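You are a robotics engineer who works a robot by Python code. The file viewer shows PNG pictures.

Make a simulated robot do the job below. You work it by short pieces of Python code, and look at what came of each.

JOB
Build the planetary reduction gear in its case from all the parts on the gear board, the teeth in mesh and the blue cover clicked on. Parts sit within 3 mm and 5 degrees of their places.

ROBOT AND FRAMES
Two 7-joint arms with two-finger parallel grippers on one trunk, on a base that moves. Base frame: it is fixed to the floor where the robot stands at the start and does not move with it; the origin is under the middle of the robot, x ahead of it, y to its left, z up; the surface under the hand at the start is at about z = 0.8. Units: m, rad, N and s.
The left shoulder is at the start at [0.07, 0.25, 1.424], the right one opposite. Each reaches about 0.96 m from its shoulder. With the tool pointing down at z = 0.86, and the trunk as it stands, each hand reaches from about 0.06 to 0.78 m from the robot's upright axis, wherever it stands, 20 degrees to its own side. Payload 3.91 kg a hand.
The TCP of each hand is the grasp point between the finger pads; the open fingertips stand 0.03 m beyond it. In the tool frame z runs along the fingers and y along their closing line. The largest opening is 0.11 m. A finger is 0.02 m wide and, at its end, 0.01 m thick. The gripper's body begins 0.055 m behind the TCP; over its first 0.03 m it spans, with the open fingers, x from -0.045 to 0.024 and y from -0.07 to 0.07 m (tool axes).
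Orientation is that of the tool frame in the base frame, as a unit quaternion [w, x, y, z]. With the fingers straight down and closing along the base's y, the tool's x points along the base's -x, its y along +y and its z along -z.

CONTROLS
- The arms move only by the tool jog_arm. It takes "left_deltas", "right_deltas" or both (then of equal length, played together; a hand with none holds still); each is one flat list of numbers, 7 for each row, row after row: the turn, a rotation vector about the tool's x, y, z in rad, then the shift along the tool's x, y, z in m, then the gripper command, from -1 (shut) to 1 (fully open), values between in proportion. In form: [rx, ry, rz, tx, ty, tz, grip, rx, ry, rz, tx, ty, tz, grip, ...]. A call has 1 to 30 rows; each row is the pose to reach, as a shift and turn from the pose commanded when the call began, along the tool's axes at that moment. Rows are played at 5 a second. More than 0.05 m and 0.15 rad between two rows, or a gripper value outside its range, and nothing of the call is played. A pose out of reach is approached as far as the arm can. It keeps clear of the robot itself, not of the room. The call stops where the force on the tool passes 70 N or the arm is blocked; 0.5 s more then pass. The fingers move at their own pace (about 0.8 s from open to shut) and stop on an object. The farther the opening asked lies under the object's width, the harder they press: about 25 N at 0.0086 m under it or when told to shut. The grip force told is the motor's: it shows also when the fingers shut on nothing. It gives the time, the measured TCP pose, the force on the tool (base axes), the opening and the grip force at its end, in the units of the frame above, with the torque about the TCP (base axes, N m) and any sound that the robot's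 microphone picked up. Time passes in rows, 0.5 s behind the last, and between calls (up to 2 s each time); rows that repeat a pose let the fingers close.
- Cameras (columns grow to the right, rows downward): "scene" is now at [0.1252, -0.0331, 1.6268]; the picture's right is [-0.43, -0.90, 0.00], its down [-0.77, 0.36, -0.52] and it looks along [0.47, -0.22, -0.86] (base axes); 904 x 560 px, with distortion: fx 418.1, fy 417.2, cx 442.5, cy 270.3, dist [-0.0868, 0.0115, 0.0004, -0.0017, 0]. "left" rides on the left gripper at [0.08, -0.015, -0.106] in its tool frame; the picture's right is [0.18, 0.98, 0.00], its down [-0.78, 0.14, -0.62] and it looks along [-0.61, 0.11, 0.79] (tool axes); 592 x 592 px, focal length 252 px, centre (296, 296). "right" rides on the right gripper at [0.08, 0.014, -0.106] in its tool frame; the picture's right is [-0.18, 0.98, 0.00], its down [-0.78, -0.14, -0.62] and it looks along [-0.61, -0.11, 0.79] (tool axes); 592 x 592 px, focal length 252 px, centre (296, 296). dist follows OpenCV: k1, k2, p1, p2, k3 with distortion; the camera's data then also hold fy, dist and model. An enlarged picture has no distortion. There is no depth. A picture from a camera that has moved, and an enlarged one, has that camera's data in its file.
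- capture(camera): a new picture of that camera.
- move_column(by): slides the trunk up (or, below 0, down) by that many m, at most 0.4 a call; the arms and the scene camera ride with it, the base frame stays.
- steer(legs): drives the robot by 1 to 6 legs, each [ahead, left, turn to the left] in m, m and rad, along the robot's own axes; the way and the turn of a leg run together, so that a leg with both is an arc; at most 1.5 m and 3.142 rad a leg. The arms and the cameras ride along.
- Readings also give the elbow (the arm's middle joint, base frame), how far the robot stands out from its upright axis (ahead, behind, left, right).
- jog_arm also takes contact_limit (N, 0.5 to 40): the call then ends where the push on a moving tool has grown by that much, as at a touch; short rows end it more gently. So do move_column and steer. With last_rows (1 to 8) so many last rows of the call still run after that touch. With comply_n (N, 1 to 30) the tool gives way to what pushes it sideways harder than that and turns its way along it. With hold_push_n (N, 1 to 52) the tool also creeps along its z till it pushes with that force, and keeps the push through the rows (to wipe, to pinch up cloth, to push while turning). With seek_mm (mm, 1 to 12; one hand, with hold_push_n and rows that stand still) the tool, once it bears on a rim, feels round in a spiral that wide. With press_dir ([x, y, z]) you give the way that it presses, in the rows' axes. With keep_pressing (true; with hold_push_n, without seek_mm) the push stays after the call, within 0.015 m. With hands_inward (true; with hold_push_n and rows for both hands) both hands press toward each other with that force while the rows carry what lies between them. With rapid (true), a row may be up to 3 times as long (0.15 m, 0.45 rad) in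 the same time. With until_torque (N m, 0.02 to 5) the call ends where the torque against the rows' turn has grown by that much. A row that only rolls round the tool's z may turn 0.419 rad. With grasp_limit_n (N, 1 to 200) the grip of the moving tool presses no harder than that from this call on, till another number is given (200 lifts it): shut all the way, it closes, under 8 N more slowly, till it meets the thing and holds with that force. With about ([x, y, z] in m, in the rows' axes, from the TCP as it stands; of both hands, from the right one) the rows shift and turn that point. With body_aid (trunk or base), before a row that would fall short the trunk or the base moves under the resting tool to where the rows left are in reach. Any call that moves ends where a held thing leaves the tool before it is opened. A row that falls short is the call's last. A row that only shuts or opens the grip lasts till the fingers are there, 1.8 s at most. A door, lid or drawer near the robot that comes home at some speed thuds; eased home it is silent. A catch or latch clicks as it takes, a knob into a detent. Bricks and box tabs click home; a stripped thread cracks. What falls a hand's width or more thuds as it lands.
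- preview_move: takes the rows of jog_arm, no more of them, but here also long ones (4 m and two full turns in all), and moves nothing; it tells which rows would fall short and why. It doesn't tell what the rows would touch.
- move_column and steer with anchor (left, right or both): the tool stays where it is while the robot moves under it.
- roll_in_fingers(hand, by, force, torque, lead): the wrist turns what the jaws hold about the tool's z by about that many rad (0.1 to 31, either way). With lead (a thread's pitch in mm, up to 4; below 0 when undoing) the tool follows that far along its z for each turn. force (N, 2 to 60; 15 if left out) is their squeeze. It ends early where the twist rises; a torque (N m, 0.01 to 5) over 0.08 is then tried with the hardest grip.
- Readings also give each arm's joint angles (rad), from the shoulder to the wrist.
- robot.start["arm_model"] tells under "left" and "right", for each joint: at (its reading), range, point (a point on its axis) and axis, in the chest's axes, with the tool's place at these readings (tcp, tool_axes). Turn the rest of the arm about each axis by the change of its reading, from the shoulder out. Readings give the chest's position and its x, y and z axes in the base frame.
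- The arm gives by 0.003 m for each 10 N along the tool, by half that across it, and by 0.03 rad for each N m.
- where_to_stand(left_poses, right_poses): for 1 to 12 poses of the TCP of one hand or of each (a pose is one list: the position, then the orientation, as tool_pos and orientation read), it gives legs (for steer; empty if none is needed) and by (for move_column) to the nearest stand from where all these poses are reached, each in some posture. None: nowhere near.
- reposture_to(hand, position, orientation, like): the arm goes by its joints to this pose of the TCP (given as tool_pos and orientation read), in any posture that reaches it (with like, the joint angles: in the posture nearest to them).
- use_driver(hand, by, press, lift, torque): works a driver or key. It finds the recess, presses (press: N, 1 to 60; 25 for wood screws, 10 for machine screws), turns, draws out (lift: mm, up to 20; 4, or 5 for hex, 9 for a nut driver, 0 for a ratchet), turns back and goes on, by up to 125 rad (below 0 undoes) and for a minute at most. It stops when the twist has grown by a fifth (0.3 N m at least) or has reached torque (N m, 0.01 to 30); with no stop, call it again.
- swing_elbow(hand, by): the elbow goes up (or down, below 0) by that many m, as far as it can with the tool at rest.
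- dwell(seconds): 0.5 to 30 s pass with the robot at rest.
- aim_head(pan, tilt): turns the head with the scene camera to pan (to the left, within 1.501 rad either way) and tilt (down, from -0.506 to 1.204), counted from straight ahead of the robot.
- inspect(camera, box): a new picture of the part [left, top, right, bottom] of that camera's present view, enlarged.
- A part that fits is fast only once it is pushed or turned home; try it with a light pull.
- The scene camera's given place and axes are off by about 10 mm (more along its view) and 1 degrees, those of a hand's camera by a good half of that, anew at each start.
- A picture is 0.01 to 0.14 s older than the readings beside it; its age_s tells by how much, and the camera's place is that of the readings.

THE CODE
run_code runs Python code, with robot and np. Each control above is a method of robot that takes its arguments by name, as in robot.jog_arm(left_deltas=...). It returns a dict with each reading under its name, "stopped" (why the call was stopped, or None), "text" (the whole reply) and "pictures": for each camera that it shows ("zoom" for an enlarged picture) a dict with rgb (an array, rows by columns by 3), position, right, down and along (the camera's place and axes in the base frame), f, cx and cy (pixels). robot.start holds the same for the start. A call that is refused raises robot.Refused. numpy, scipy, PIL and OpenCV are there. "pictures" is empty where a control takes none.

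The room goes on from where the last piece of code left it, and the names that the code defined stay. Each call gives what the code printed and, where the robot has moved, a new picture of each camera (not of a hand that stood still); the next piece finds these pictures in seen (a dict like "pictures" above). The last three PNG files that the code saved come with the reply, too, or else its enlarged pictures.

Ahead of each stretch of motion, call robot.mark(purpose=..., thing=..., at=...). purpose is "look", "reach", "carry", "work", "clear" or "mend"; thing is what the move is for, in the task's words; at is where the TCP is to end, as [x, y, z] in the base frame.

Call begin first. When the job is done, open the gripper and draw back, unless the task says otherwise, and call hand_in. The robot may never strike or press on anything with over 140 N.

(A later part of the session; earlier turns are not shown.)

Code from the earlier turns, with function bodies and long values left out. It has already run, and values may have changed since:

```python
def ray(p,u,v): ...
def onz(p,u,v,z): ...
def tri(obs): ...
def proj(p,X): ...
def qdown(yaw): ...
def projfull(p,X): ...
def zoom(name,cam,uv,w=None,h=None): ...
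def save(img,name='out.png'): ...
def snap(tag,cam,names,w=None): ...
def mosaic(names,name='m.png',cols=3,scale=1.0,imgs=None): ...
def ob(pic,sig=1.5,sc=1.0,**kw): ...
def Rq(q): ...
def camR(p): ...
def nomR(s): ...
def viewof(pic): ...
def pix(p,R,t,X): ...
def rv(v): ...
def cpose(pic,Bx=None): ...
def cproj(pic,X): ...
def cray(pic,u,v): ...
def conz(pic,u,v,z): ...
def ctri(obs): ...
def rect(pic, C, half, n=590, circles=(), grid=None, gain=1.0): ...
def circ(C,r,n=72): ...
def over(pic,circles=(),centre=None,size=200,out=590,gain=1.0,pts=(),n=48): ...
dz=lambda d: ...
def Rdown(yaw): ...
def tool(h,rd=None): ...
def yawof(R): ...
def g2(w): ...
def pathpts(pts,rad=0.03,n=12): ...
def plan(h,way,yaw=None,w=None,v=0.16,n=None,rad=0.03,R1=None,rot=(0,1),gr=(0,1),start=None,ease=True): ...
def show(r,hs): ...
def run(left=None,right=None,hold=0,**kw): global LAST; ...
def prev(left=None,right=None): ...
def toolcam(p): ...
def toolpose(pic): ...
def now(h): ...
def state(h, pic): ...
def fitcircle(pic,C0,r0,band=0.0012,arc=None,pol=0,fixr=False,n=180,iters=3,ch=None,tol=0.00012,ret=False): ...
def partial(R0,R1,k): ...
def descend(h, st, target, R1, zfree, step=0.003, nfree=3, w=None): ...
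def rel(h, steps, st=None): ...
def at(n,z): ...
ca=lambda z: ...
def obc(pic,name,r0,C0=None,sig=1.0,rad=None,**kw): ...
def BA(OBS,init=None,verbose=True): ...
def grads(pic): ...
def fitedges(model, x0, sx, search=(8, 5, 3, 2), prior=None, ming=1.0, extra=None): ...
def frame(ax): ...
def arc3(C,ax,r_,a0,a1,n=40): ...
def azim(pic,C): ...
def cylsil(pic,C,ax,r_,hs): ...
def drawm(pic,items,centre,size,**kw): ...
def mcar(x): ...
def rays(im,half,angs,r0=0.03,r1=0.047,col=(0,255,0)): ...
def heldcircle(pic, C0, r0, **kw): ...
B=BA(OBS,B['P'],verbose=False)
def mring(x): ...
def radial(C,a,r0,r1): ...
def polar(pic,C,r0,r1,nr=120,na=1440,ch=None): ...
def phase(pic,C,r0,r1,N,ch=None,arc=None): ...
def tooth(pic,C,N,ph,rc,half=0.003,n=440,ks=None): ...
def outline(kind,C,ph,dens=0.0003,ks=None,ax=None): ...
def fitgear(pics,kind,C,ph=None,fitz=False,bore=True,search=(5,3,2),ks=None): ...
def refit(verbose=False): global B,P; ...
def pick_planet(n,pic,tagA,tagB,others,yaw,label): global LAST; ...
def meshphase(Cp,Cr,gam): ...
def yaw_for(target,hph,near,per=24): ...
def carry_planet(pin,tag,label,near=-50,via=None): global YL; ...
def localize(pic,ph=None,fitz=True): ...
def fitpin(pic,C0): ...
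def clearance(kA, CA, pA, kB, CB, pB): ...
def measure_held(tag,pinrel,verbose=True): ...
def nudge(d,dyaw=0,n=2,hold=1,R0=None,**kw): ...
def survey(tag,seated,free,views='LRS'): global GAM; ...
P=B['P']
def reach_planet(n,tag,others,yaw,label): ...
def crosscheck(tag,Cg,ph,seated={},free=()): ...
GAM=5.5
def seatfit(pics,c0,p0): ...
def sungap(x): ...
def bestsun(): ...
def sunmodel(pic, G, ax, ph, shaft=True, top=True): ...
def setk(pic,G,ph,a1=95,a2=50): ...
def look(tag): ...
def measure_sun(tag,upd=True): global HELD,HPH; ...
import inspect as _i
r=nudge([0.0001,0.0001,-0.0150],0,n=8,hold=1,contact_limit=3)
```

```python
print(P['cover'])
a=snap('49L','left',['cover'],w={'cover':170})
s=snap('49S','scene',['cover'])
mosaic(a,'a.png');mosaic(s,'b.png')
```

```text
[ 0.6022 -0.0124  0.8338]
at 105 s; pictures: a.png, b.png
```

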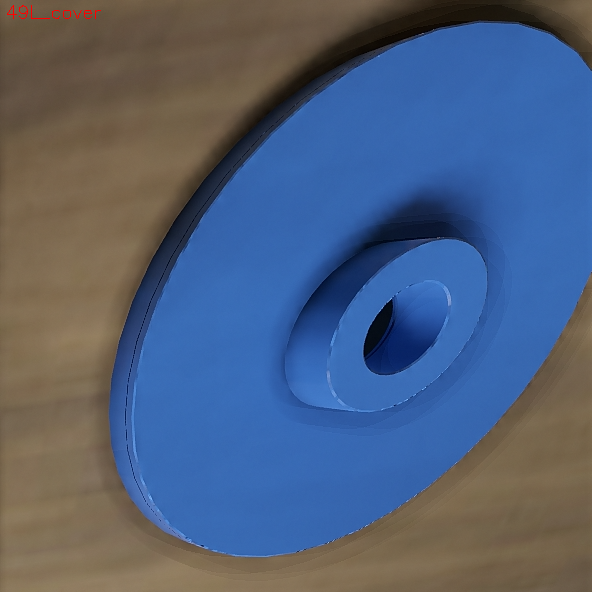

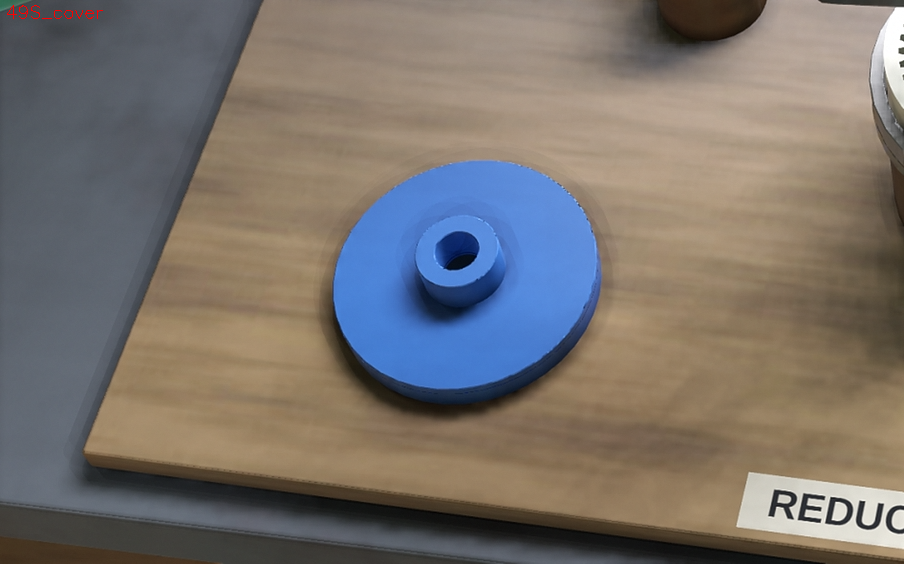

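```python
robot.mark(purpose='clear',thing='sun gear',at=[0.5606,-0.1848,0.962])
r=run(left=rel('left',[(0,0,0,0.030),(0,0,0.006,0.030),(0,0,0.018,0.032),(0,0,0.034,0.034)]))
look('50')
st=now('left');tgt=np.r_[P['cover'][:2],0.878]
robot.mark(purpose='reach',thing='blue cover',at=[float(tgt[0]),float(tgt[1]),0.849])
rows=plan('left',[[st[1][0]+0.004,st[1][1]+0.017,0.972],[tgt[0],tgt[1]-0.01,0.955],tgt],yaw=-0.911,w=0.046,start=st,v=0.16,rad=0.035)
print(len(rows));r=run(left=rows,hold=1)
a=snap('51L','left',['cover'],w={'cover':170});s=snap('51S','scene',['cover',('ring',P['rng'])]);a+=snap('51R','right',[('ring',P['rng']+dz(0.008))],w={'ring':130})
mosaic(a,'c.png');mosaic(s,'b.png')
```

```text
t 107.1 stopped: None
  left [ 0.5605 -0.1864  0.9628] yaw -0.9112 tilt [ 0.1  -0.05] F [-0.3, -0.8, 0.2] M [0.02, -0.01, 0.03] w 0.0338 gf 0.2
  > left joints allow a turn about the tool's z of: [3.84, -2.443]
9
t 109.4 stopped: None
  left [ 0.5999 -0.0116  0.8779] yaw -0.9157 tilt [ 0.05 -0.15] F [-0.2, -1.1, -0.6] M [-0.04, -0.01, -0.03] w 0.046 gf 0.0
  > left joints allow a turn about the tool's z of: [3.84, -2.967]
at 109 s; pictures: scene, left, a.png, c.png, b.png
```

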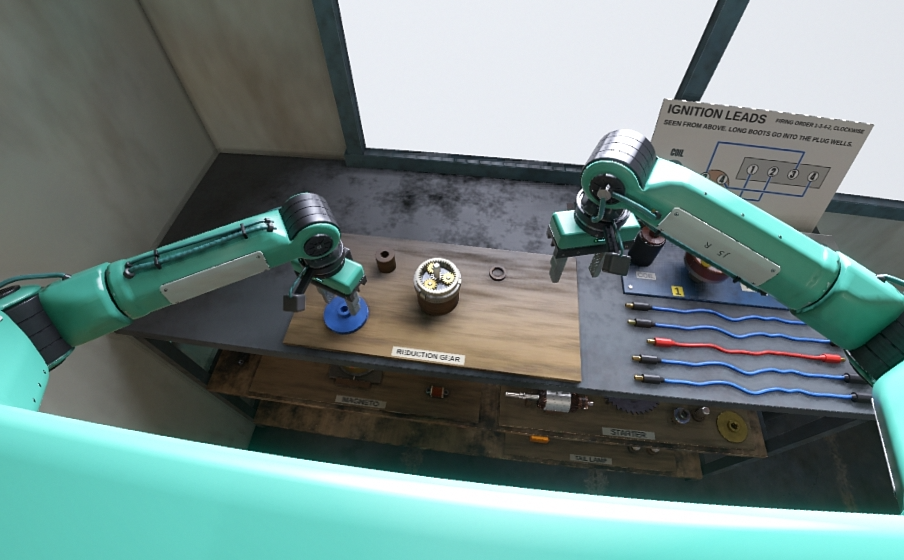

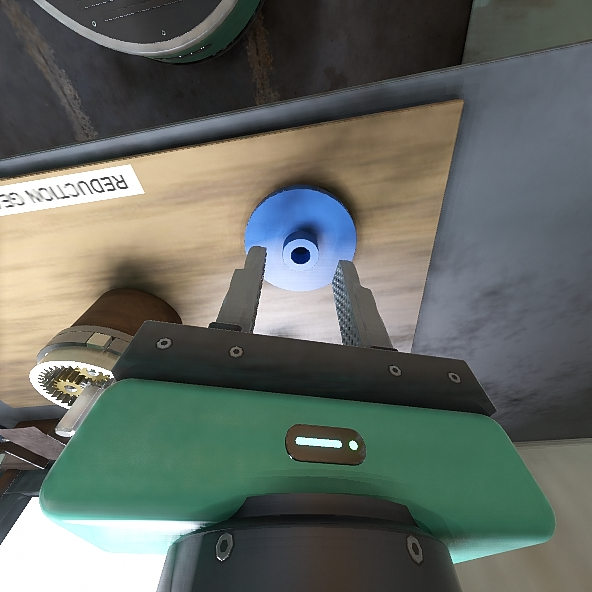

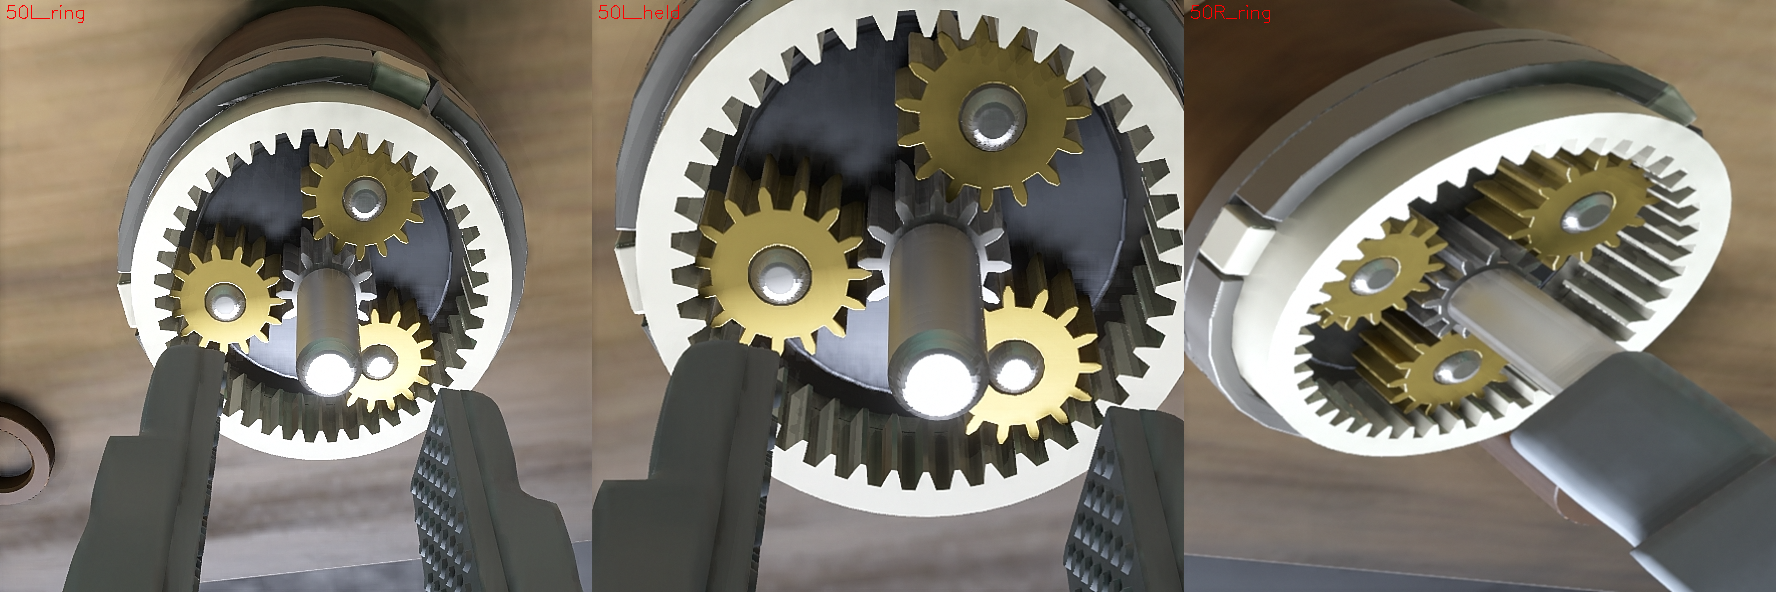

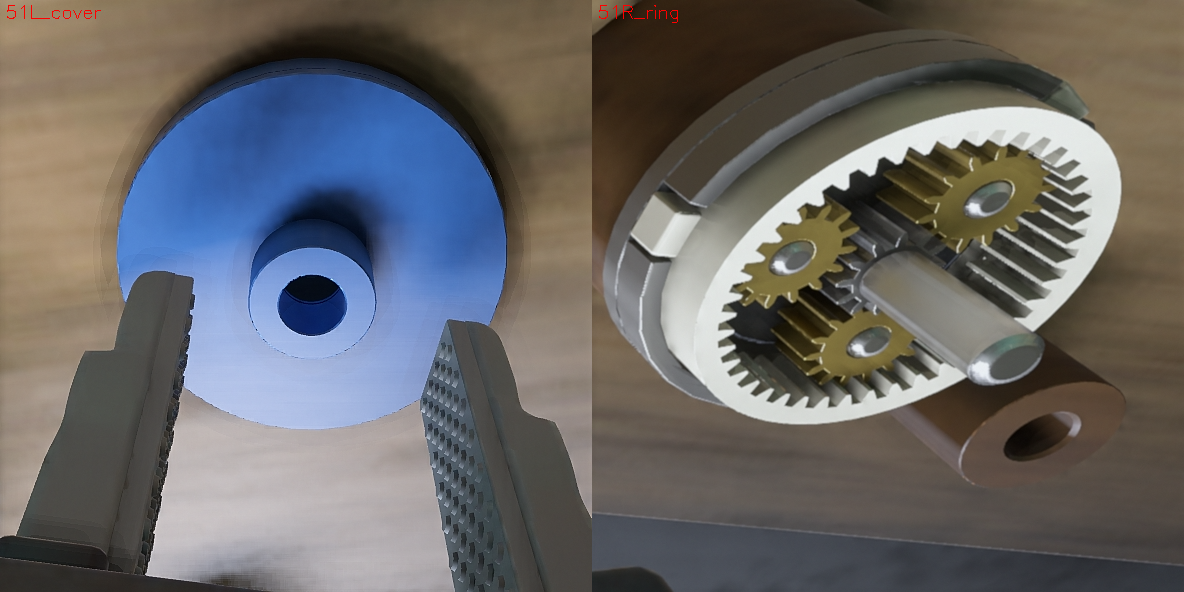

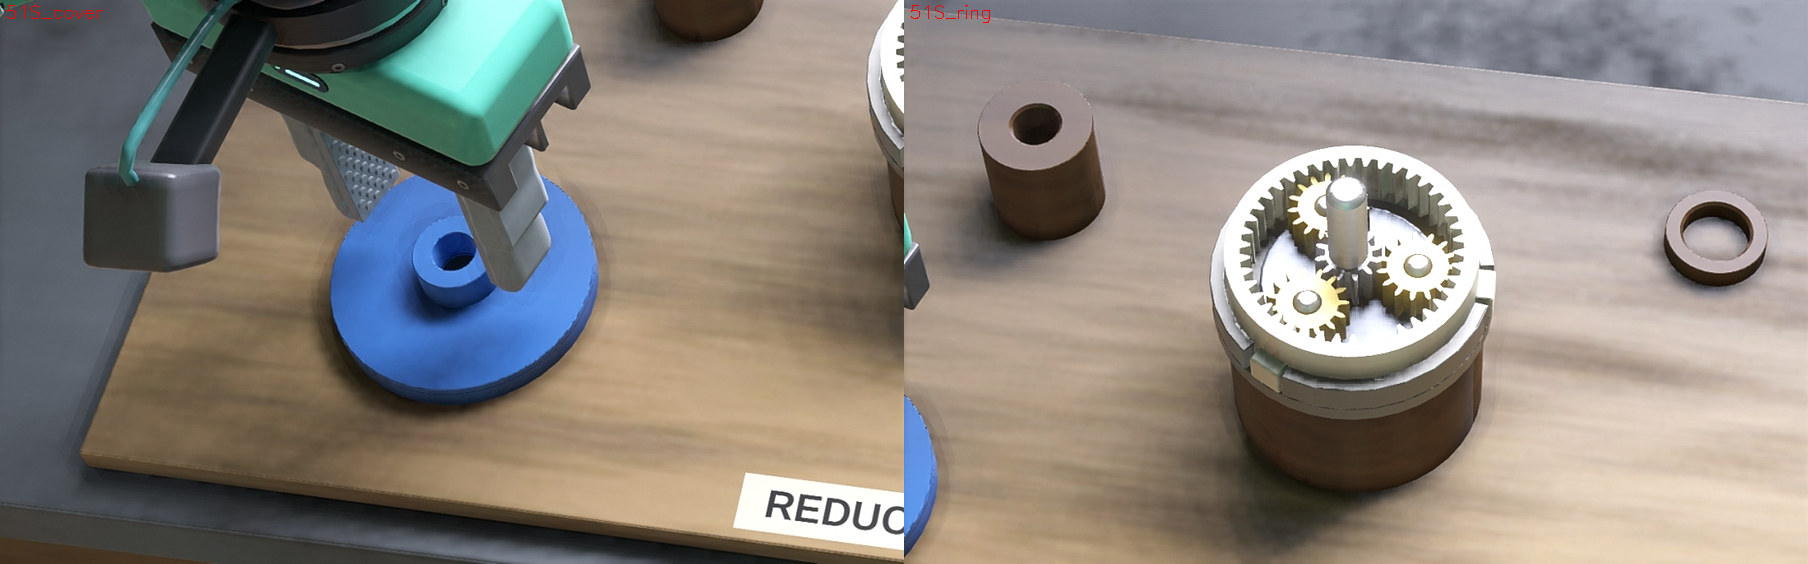

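```python
for p_ in ['50L_ring','51R_ring','51S_ring']: print(localize(p_,GAM,fitz='S' not in p_))
pics=['50L_held','51R_ring','51S_ring']
G0=P['rng']+np.array([.0007,.0007,-0.0028])
for p_ in pics: setk(p_,G0,17,a1=110,a2=0)
def shaftm(x):
    ax=np.array([x[4],x[5],1.]);ax/=np.linalg.norm(ax);out=[]
    for p_ in pics:
        out+=sunmodel(p_,x[:3],ax,x[3])
        out+=cylsil(p_,x[:3]+ax*0.004,ax,0.006,(0.024,0.024))[1:]
    return out
x,e=fitedges(shaftm,np.r_[G0,17,0,0],[1e-3]*3+[1,.01,.01],search=(4,3,2),prior=np.array([.001,.001,.001,2,.02,.02]))
print('sun top face rel',((x[:3]-P['rng'])*1000).round(2),x[3],'lean deg',np.degrees(x[4:]),e);SHAFT=x.copy()
it=shaftm(x)
im=[drawm(pics[0],it,x[:3]+dz(.012),420),drawm(pics[1],it,x[:3]+dz(.012),320),drawm(pics[2],it,x[:3]+dz(.012),170)]
mosaic(None,'a.png',imgs=im)
# cover
def coverm(pics,C,ax,rp=0.04125,rh=0.0128,rb=0.0068,hh=0.014,arcs=None):
    # C: middle of the plate's upper face
    out=[]
    for p_ in pics:
        az=azim(p_,C);A=(arcs or {}).get(p_,{})
        for a0,a1 in A.get('plate',[(-80,80)]): out.append((p_,arc3(C,ax,rp,az+a0,az+a1,int((a1-a0)/2))))
        for a0,a1 in A.get('hub',[(-180,180)]): out.append((p_,arc3(C+ax*hh,ax,rh,az+a0,az+a1,int((a1-a0)/4))))
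        for a0,a1 in A.get('bore',[(-180,180)]): out.append((p_,arc3(C+ax*hh,ax,rb,az+a0,az+a1,int((a1-a0)/6))))
        for a0,a1 in A.get('foot',[(-60,60)]): out.append((p_,arc3(C,ax,rh,az+a0,az+a1,int((a1-a0)/4))))
    return out
C1=fitcircle('51L_cover',P['cover'],0.0128,band=0.003,tol=0.0002);print(C1)
C2=fitcircle('51L_cover',P['cover']-dz(.014),0.04125,band=0.003,tol=0.0002);print(C2)
C3=fitcircle('51L_cover',C1[0],0.0068,band=0.001,tol=0.0002);print(C3)
print(toolpose('51L_cover')[1],now('left')[1])
Z=np.array([0,0,1.])
arcs={'51L_cover':{'plate':[(-85,85),(145,215)]},'49S_cover':{'plate':[(-180,180)]},'49L_cover':{'plate':[(-80,80),(100,200)]}}
fm=lambda x:coverm(['51L_cover'],x[:3],Z,0.04125,x[3],x[4],x[5],arcs)
xc,e=fitedges(fm,np.r_[C1[0]-dz(.014),.0128,.0068,.014],[1e-3]*6,search=(5,3,2));print(xc,e)
mosaic(None,'b.png',imgs=[drawm('51L_cover',fm(xc),xc[:3],480)])
```

```text
(np.float64(5.5719664447414194), 0.25, array([-0.3308, -1.6068, -0.1725]))
(np.float64(5.5126408686353425), 0.24, array([ 0.6658, -0.8085,  0.7782]))
(np.float64(5.583834566067672), 0.12, array([ 0.0898, -0.4461,  0.    ]))
sun top face rel [ 0.72  0.8  -2.92] 16.799083200822587 lean deg [ 0.0981 -0.1123] 0.26365599883313967
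(array([ 0.6024, -0.0126,  0.8338]), np.float64(0.012772180014520016), {'n': 179, 'of': 180, 'rms': 0.151})
(array([ 0.6027, -0.0129,  0.8198]), np.float64(0.04150425331008037), {'n': 155, 'of': 180, 'rms': 0.132})
(array([ 0.6025, -0.0127,  0.8338]), np.float64(0.006973819971388284), {'n': 180, 'of': 180, 'rms': 0.085})
[ 0.6016 -0.0119  0.8799] [ 0.6008 -0.0117  0.8789]
[ 0.6024 -0.0126  0.8207  0.0127  0.007   0.0132] 0.257801665448365
at 109 s; pictures: a.png, b.png
```

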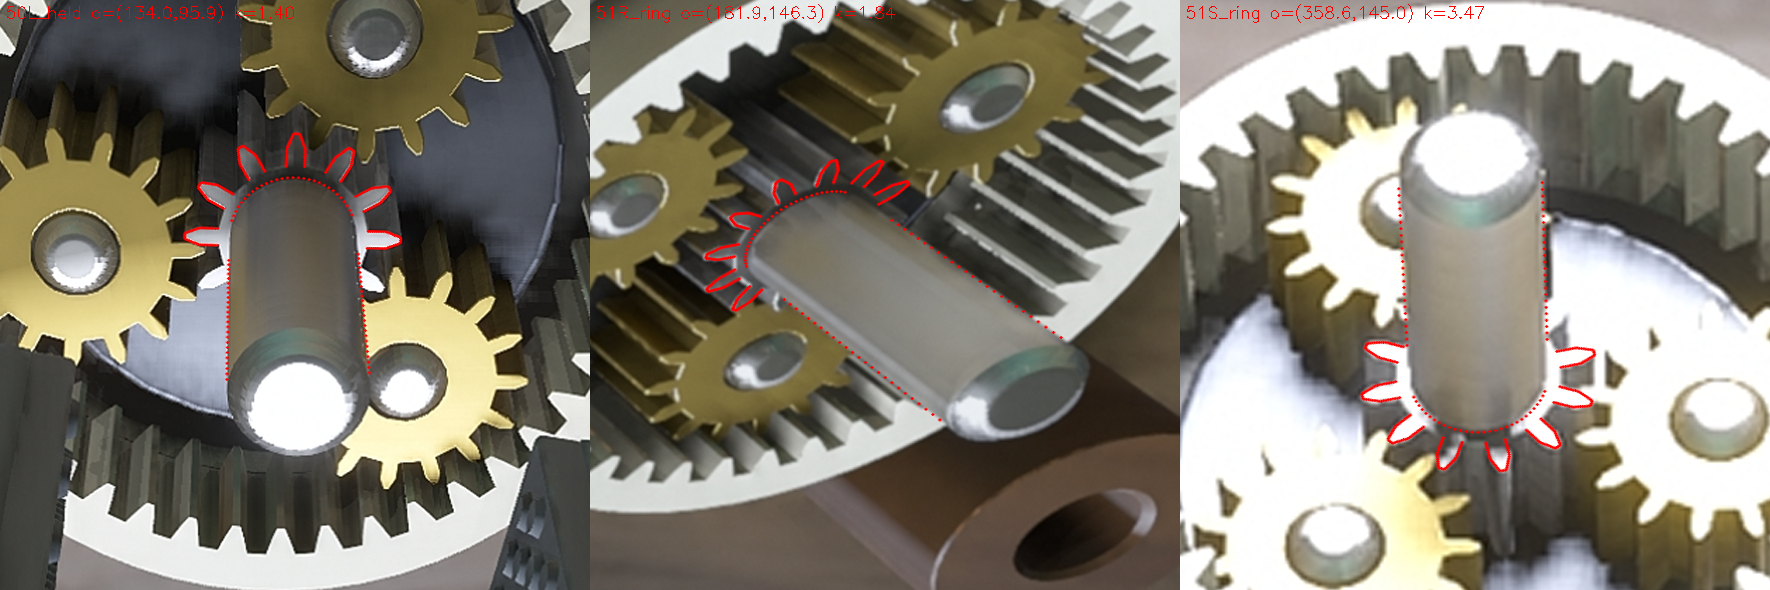

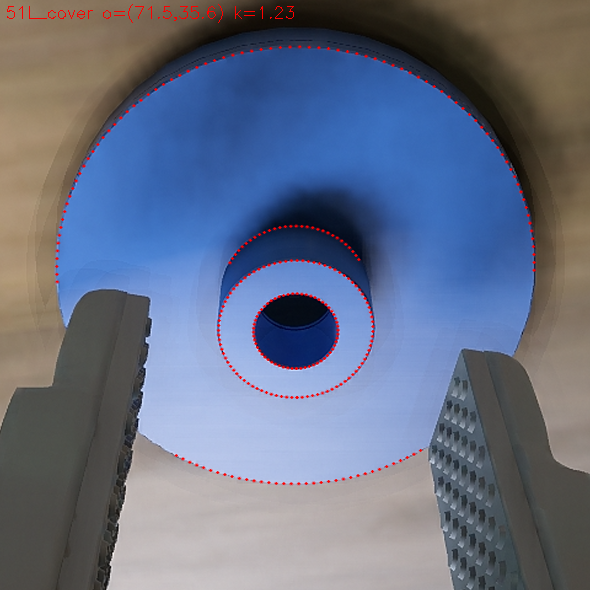

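```python
d=np.array([0.0008,-0.0007,0])
rows=rel('left',[(*(d*0.5)[:2],-0.005,0.044),(*d[:2],-0.011,0.041),(*d[:2],-0.017,0.038),(*d[:2],-0.022,0.036),(*d[:2],-0.0258,0.035)])
r=run(left=rows,hold=1,contact_limit=3)
a=snap('52L','left',['cover'],w={'cover':190})
C1=fitcircle('52L_cover',P['cover'],0.0128,band=0.002,tol=0.0002)
arcs['52L_cover']={'plate':[(-85,85)],'hub':[(-60,60),(120,240)],'foot':[(-50,50)]}
fm=lambda x:coverm(['52L_cover'],x[:3],Z,0.04125,0.0127,0.007,0.0132,arcs)
xc2,e=fitedges(fm,C1[0]-dz(.0132),[1e-3]*3,search=(6,3,2));Rt,pt=toolpose('52L_cover');print(xc2,e,'in tool',Rt.T@(xc2-pt),'base',xc2-pt)
mosaic(None,'b.png',imgs=[drawm('52L_cover',fm(xc2),xc2[:3],560)])
```

```text
t 111.1 stopped: None
  left [ 0.6021 -0.0118  0.8511] yaw -0.9130 tilt [-0.1   0.05] F [0.2, 0.7, 0.8] M [0.04, -0.04, 0.02] w 0.0347 gf 0.3
  > left joints allow a turn about the tool's z of: [3.84, -3.491]
[ 0.6022 -0.0137  0.8206] 0.2542802566528668 in tool [ 0.     -0.0014  0.0325] base [-0.0012 -0.0009 -0.0325]
at 111 s; pictures: scene, left, b.png
```

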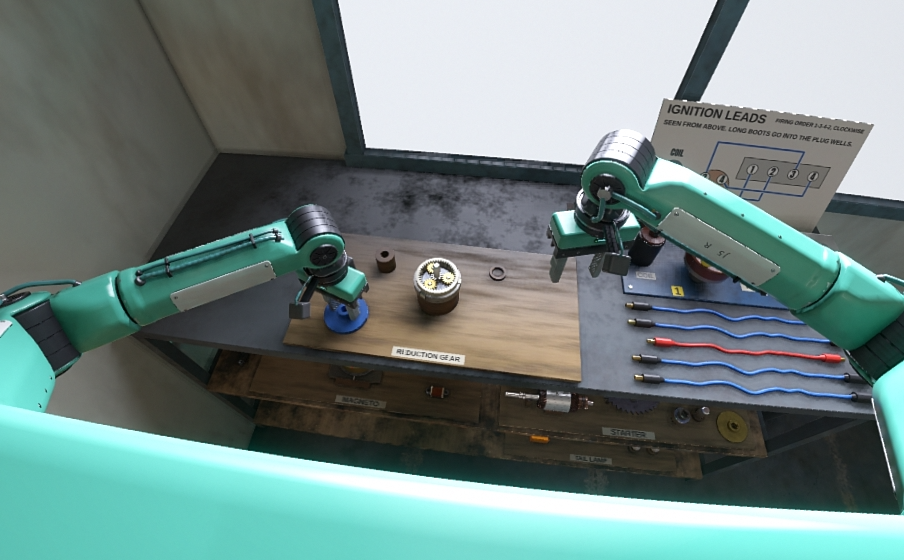

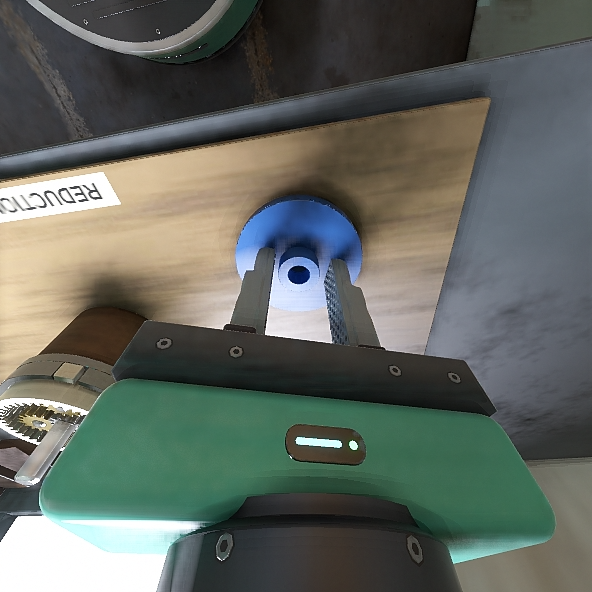

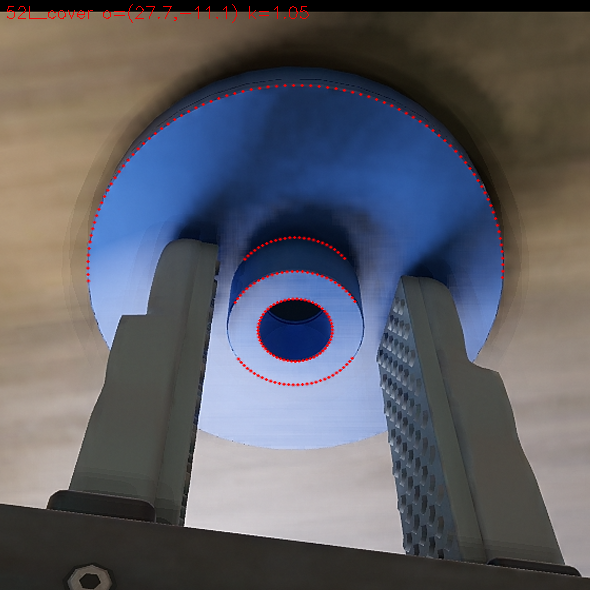

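```python
r=run(left=rel('left',[(-0.0009,-0.0007,0.0002,0.030),(-0.0009,-0.0007,0.0002,0.0)]),hold=1)
print(r['left_grip_width'],r['left_grip_force'])
a=snap('53L','left',['cover'],w={'cover':190})
arcs['53L_cover']={'plate':[(-85,85)],'hub':[(-55,55),(130,230)],'foot':[(-45,45)]}
fm=lambda x:coverm(['53L_cover'],x[:3],Z,0.04125,0.0127,0.007,0.0132,arcs)
Rt,pt=toolpose('53L_cover')
xc3,e=fitedges(fm,pt+Rt@np.array([0,0,0.0326]),[1e-3]*3,search=(6,3,2));CH=Rt.T@(xc3-pt);print(xc3,e,'in tool',CH,'tool tilt',np.degrees(Rt[:2,2]))
mosaic(None,'a.png',imgs=[drawm('53L_cover',fm(xc3),xc3[:3],560)])
if 0.022<r['left_grip_width']<0.028 and np.abs(CH[:2]).max()<0.002:
    st=now('left');R1=st[0]
    aim=P['rng'][:2]+np.array([.0004,.0004])-(R1@CH)[:2]
    robot.mark(purpose='carry',thing='blue cover',at=[float(aim[0]),float(aim[1]),0.9235])
    rows=plan('left',[[st[1][0],st[1][1],0.90],[st[1][0]-0.006,st[1][1]-0.025,0.985],[aim[0],aim[1],0.985],[aim[0],aim[1],0.962]],R1=R1,start=st,v=0.13,rad=0.018)
    pp=st[1]+rows[:,3:6]@st[0].T;print(np.round(pp,3))
```

```text
t 112.0 stopped: None
  left [ 0.603  -0.013   0.8512] yaw -0.9130 tilt [-0.16  0.2 ] F [0.6, 0.9, 2.8] M [0.14, -0.1, 0.01] w 0.0248 gf 25.3
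  > left joints allow a turn about the tool's z of: [3.84, -3.491]
0.0248 25.3
[ 0.6026 -0.0118  0.8201] 0.2545245236524322 in tool [0.0001 0.0001 0.0327] tool tilt [-0.1833 -0.0185]
[[ 0.603 -0.013  0.857]
 [ 0.603 -0.013  0.871]
 [ 0.603 -0.013  0.895]
 [ 0.601 -0.02   0.924]
 [ 0.599 -0.028  0.954]
 [ 0.596 -0.041  0.981]
 [ 0.589 -0.07   0.985]
 [ 0.582 -0.1    0.985]
 [ 0.575 -0.13   0.985]
 [ 0.568 -0.16   0.985]
 [ 0.563 -0.181  0.98 ]
 [ 0.562 -0.185  0.967]
 [ 0.562 -0.185  0.962]]
at 112 s; pictures: scene, left, a.png
```

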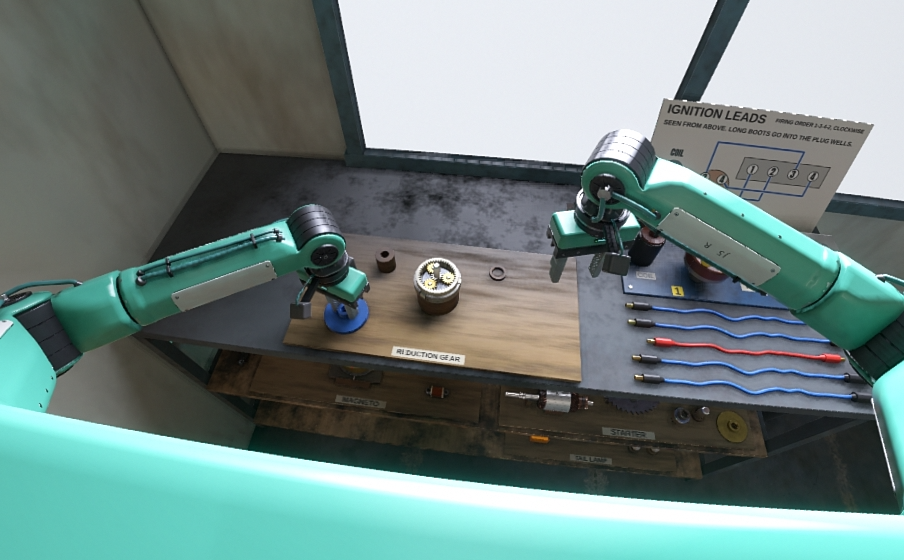

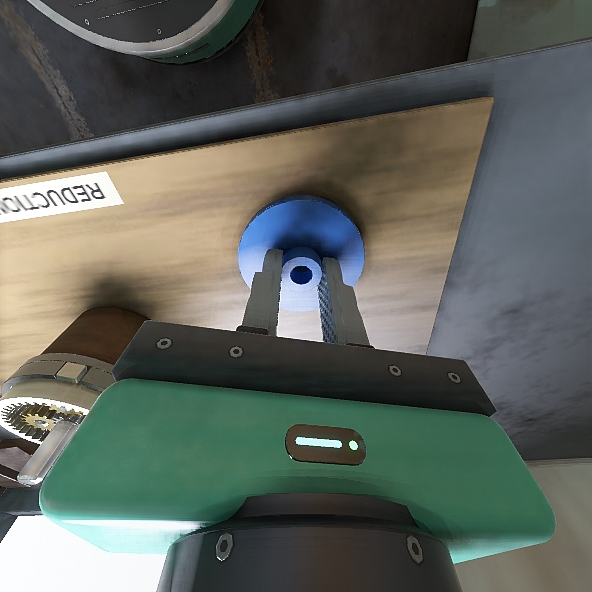

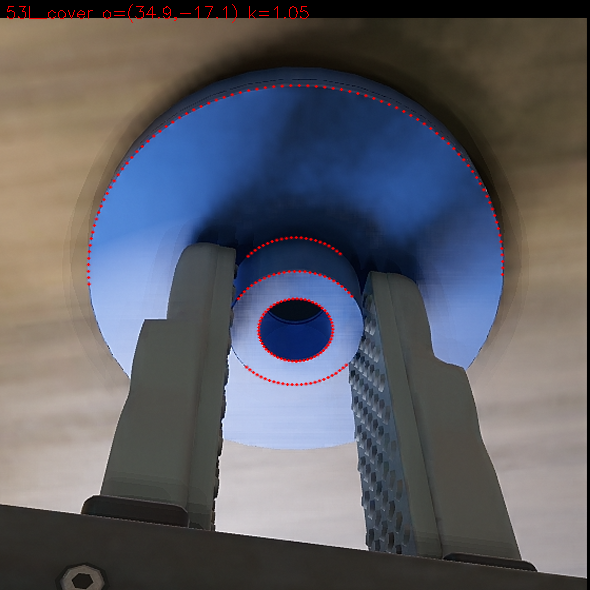

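```python
rows=plan('left',[[st[1][0],st[1][1],0.90],[st[1][0]-0.006,st[1][1]-0.025,0.982],[aim[0],aim[1],0.982],[aim[0],aim[1],0.959]],R1=R1,start=st,v=0.12,rad=0.018)
r=run(left=rows,hold=1)
def lookc(tag,zc):
    a=snap(tag+'L','left',[('cv',np.r_[P['rng'][:2],zc-0.008])],w={'cv':200})
    a+=snap(tag+'R','right',[('cv',np.r_[P['rng'][:2],(zc+0.88)/2])],w={'cv':150});s=snap(tag+'S','scene',[('cv',np.r_[P['rng'][:2],(zc+0.88)/2])])
    mosaic(a,'a.png');mosaic(s,'b.png')
lookc('54',0.926)
```

```text
t 115.1 stopped: None
  left [ 0.5618 -0.1841  0.9597] yaw -0.9130 tilt [0.2  0.16] F [-0.3, 0.3, -1.3] M [0.01, 0.01, 0.01] w 0.0248 gf 25.0
  > left joints allow a turn about the tool's z of: [3.84, -2.443]
at 115 s; pictures: scene, left, a.png, b.png
```

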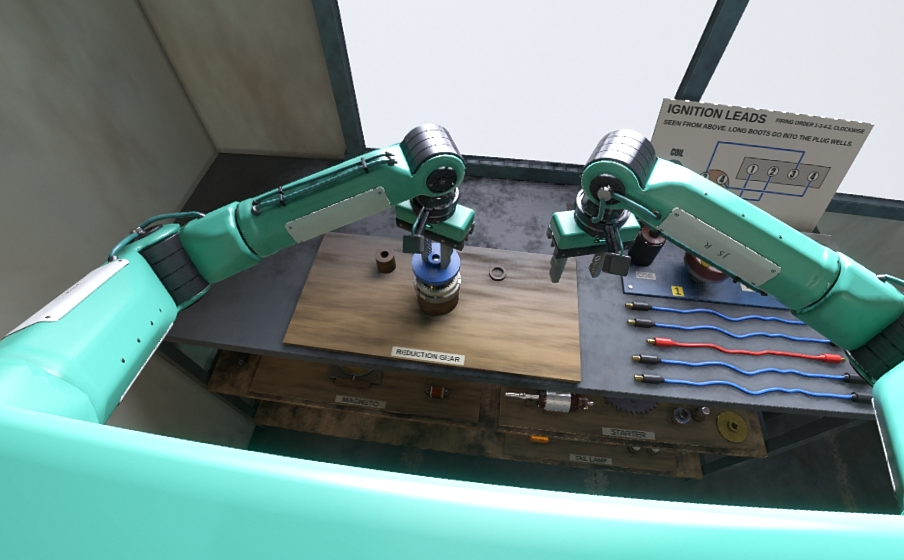

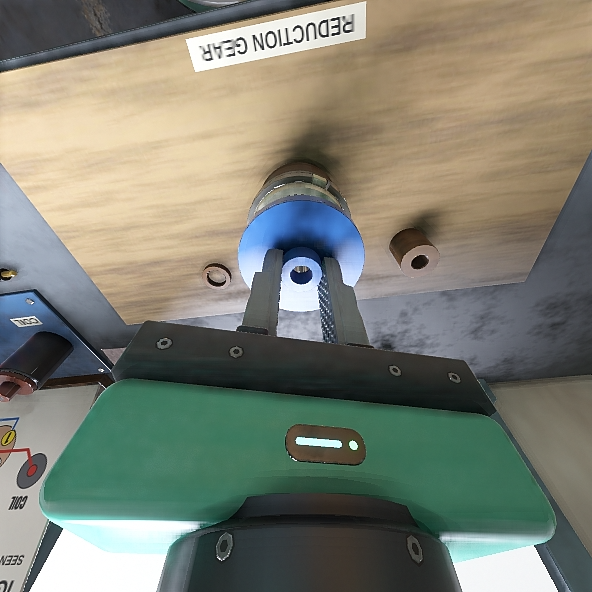

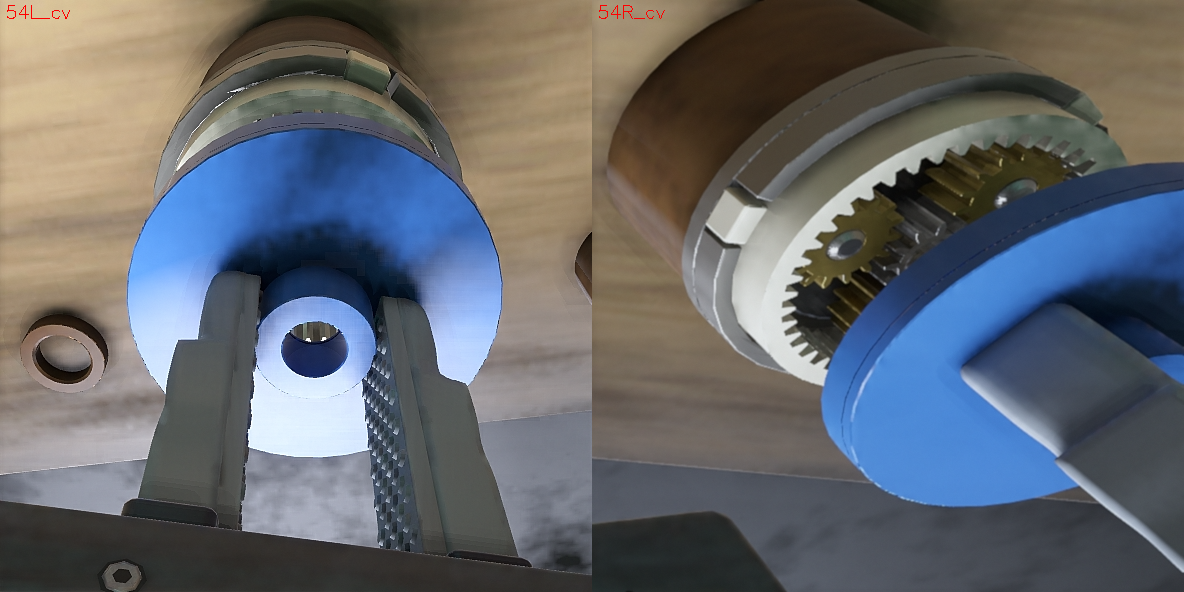

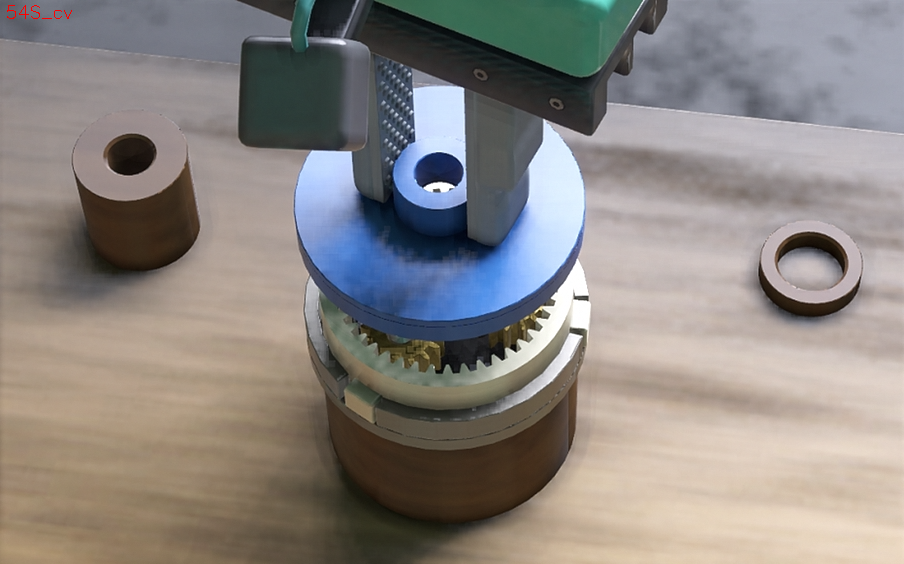

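```python
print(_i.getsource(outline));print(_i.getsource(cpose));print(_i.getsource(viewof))
def ringm(p_,arc_o,arc_t,off=np.zeros(3)):
    C=P['rng']+off;az=azim(p_,C);out=[(p_,arc3(C,Z,0.03802,az+arc_o[0],az+arc_o[1],60))]
    if arc_t:
        o=outline('ring',C,GAM,dens=0.0003);a=(np.degrees(np.arctan2(*(o-C)[:,1::-1].T))-az+180)%360-180
        m=(a>arc_t[0])&(a<arc_t[1]);idx=np.where(m)[0]
        for seg in np.split(idx,np.where(np.diff(idx)>1)[0]+1):
            if len(seg)>4: out.append((p_,o[seg]))
    return out
def measure_cover(tag,RA,CA):
    pics=[tag+v+'_cv' for v in 'LRS']
    for v,p_ in zip('LRS',pics):
        B['v'][viewof(p_)]=np.zeros(6)
        x,e=fitedges(lambda x:ringm(p_,*RA[v],off=x),np.zeros(3),[1e-3]*3,search=(7,5,3,2),prior=np.array([.002,.002,.0003 if v=='S' else .001]))
        B['v'][viewof(p_)]=np.r_[0,0,0,-x];print(v,(-x*1000).round(2),round(e,2))
    Rt,pt=toolpose(pics[0]);C0=pt+Rt@CH
    A={p_:CA[v] for v,p_ in zip('LRS',pics)}
    def fm(x,ps=pics):
        ax=np.array([x[3],x[4],1.]);ax/=np.linalg.norm(ax)
        return coverm(ps,x[:3],ax,x[5],0.0127*x[5]/.04125,0.007*x[5]/.04125,0.0132,A)
    x0=np.r_[C0,-Rt[0,2],-Rt[1,2],0.04125]
    print('pred rel',((C0-P['rng'])*1000).round(2),'tool lean',np.degrees(x0[3:5]))
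    for p_ in pics:
        x,e=fitedges(lambda x:fm(x,[p_]),x0,[1e-3]*3+[.01,.01,1e-3],search=(7,5,3,2),prior=np.array([.002,.002,.0003,.003,.003,.0002]))
        print(p_,((x[:3]-P['rng'])*1000).round(2),np.degrees(x[3:5]).round(2),round(x[5]*2000,2),round(e,2))
    x,e=fitedges(fm,x0,[1e-3]*3+[.01,.01,1e-3],search=(7,5,3,2),prior=np.array([.002,.002,.002,.02,.02,.001]))
    print('joint',((x[:3]-P['rng'])*1000).round(2),np.degrees(x[3:5]).round(2),round(x[5]*2000,2),round(e,2))
    it=fm(x)+sum([ringm(p_,*RA[v]) for v,p_ in zip('LRS',pics)],[]);c=(x[:3]+P['rng'])/2
    mosaic(None,'c.png',imgs=[drawm(pics[0],it,c,480),drawm(pics[1],it,c,560),drawm(pics[2],it,c,380)])
    return x
RA={'L':((-45,45),None),'R':((-90,90),(-70,70)),'S':((-70,70),(-50,50))}
CA={'L':{'plate':[(-100,100),(165,195)],'hub':[(-55,55),(130,230)],'foot':[(-45,45)]},
    'R':{'plate':[(-60,60)],'hub':[],'bore':[],'foot':[]},
    'S':{'plate':[(-100,100)],'hub':[(-70,30)],'foot':[(-45,20)]}}
xc=measure_cover('54',RA,CA)
```

```text
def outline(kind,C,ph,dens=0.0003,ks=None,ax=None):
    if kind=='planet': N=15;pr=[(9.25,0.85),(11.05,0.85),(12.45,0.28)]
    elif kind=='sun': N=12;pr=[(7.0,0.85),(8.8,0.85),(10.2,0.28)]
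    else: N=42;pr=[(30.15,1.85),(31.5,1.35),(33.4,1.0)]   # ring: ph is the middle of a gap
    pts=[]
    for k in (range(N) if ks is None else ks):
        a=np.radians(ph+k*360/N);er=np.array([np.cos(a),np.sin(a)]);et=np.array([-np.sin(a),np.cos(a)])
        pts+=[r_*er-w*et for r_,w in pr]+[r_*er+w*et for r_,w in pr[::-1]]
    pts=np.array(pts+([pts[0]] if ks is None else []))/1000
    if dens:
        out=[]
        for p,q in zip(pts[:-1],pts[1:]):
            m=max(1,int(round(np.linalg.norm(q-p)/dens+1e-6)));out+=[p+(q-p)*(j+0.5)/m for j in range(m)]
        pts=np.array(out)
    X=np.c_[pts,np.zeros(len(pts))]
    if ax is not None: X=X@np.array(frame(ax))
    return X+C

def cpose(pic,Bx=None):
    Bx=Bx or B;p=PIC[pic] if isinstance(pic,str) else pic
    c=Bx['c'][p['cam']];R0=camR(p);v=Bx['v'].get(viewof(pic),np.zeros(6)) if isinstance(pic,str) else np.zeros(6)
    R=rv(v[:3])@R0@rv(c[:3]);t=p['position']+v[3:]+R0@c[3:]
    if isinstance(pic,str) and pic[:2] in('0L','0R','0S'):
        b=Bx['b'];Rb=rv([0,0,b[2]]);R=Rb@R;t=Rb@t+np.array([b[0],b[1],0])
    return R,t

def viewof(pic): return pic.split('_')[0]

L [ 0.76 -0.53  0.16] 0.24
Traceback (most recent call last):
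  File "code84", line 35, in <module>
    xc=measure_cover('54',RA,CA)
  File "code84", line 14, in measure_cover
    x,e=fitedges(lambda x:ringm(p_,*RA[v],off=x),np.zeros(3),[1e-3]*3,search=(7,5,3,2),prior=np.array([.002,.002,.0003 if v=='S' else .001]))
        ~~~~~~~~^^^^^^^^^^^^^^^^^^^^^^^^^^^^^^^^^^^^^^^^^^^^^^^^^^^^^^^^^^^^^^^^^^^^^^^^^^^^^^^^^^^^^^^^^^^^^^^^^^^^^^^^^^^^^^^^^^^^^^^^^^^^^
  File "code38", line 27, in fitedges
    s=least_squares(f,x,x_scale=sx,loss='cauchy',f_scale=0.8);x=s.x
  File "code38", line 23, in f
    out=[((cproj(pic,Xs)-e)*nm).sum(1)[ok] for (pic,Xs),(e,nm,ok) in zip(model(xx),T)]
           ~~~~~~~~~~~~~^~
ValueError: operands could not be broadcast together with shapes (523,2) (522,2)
at 115 s; pictures: none, as the robot has not moved
```

```python
_RM={}
def ringm(p_,arc_o,arc_t,off=np.zeros(3)):
    key=(p_,arc_o,arc_t)
    if key not in _RM:
        C=P['rng'];az=azim(p_,C);out=[arc3(C,Z,0.03802,az+arc_o[0],az+arc_o[1],60)]
        if arc_t:
            o=outline('ring',C,GAM,dens=0.0003);a=(np.degrees(np.arctan2(*(o-C)[:,1::-1].T))-az+180)%360-180
            idx=np.where((a>arc_t[0])&(a<arc_t[1]))[0]
            out+=[o[seg] for seg in np.split(idx,np.where(np.diff(idx)>1)[0]+1) if len(seg)>4]
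        _RM[key]=out
    return [(p_,o+off) for o in _RM[key]]
xc=measure_cover('54',RA,CA)
```

```text
L [ 0.75 -0.53  0.17] 0.17
R [ 0.63 -0.75  0.67] 0.24
S [ 0.31 -0.33  0.04] 0.25
pred rel [ 0.78  0.57 39.21] tool lean [-0.1808 -0.0454]
54L_cv [ 0.85  0.52 39.15] [-0.48  0.02] 82.45 0.24
54R_cv [ 0.13 -0.49 39.15] [-0.21 -0.08] 81.42 0.24
54S_cv [ 0.8   0.6  39.17] [-0.2  -0.04] 82.32 0.23
joint [ 1.02  0.43 38.8 ] [-0.33 -0.21] 82.6 0.26
at 115 s; pictures: c.png
```

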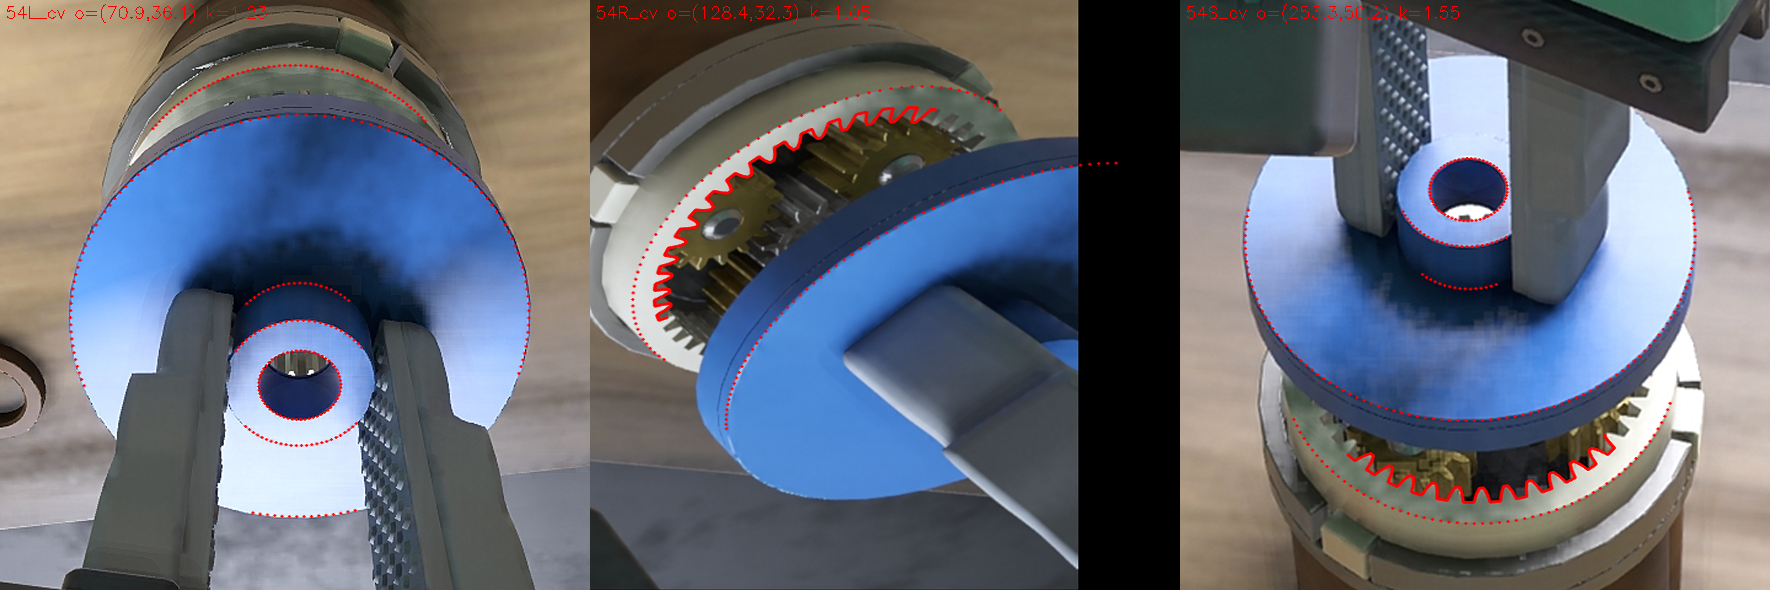

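```python
rows=rel('left',[(-0.0002*min(1,k/2)-0.0005*max(0,(k-3)/4),-0.0001*min(1,k/2)-0.0005*max(0,(k-3)/4),-0.028*k/7,0.0) for k in range(1,8)])
r=run(left=rows,hold=1,contact_limit=3)
lookc('55',0.899)
RA2={'L':((-40,40),None),'R':((-60,60),None),'S':((-55,55),None)}
```

```text
t 116.9 stopped: None
  left [ 0.5599 -0.185   0.9305] yaw -0.9130 tilt [0.2  0.16] F [-0.4, -0.1, -0.6] M [0.02, -0.02, 0.04] w 0.0248 gf 25.4
  > left joints allow a turn about the tool's z of: [3.84, -2.443]
at 117 s; pictures: scene, left, a.png, b.png
```

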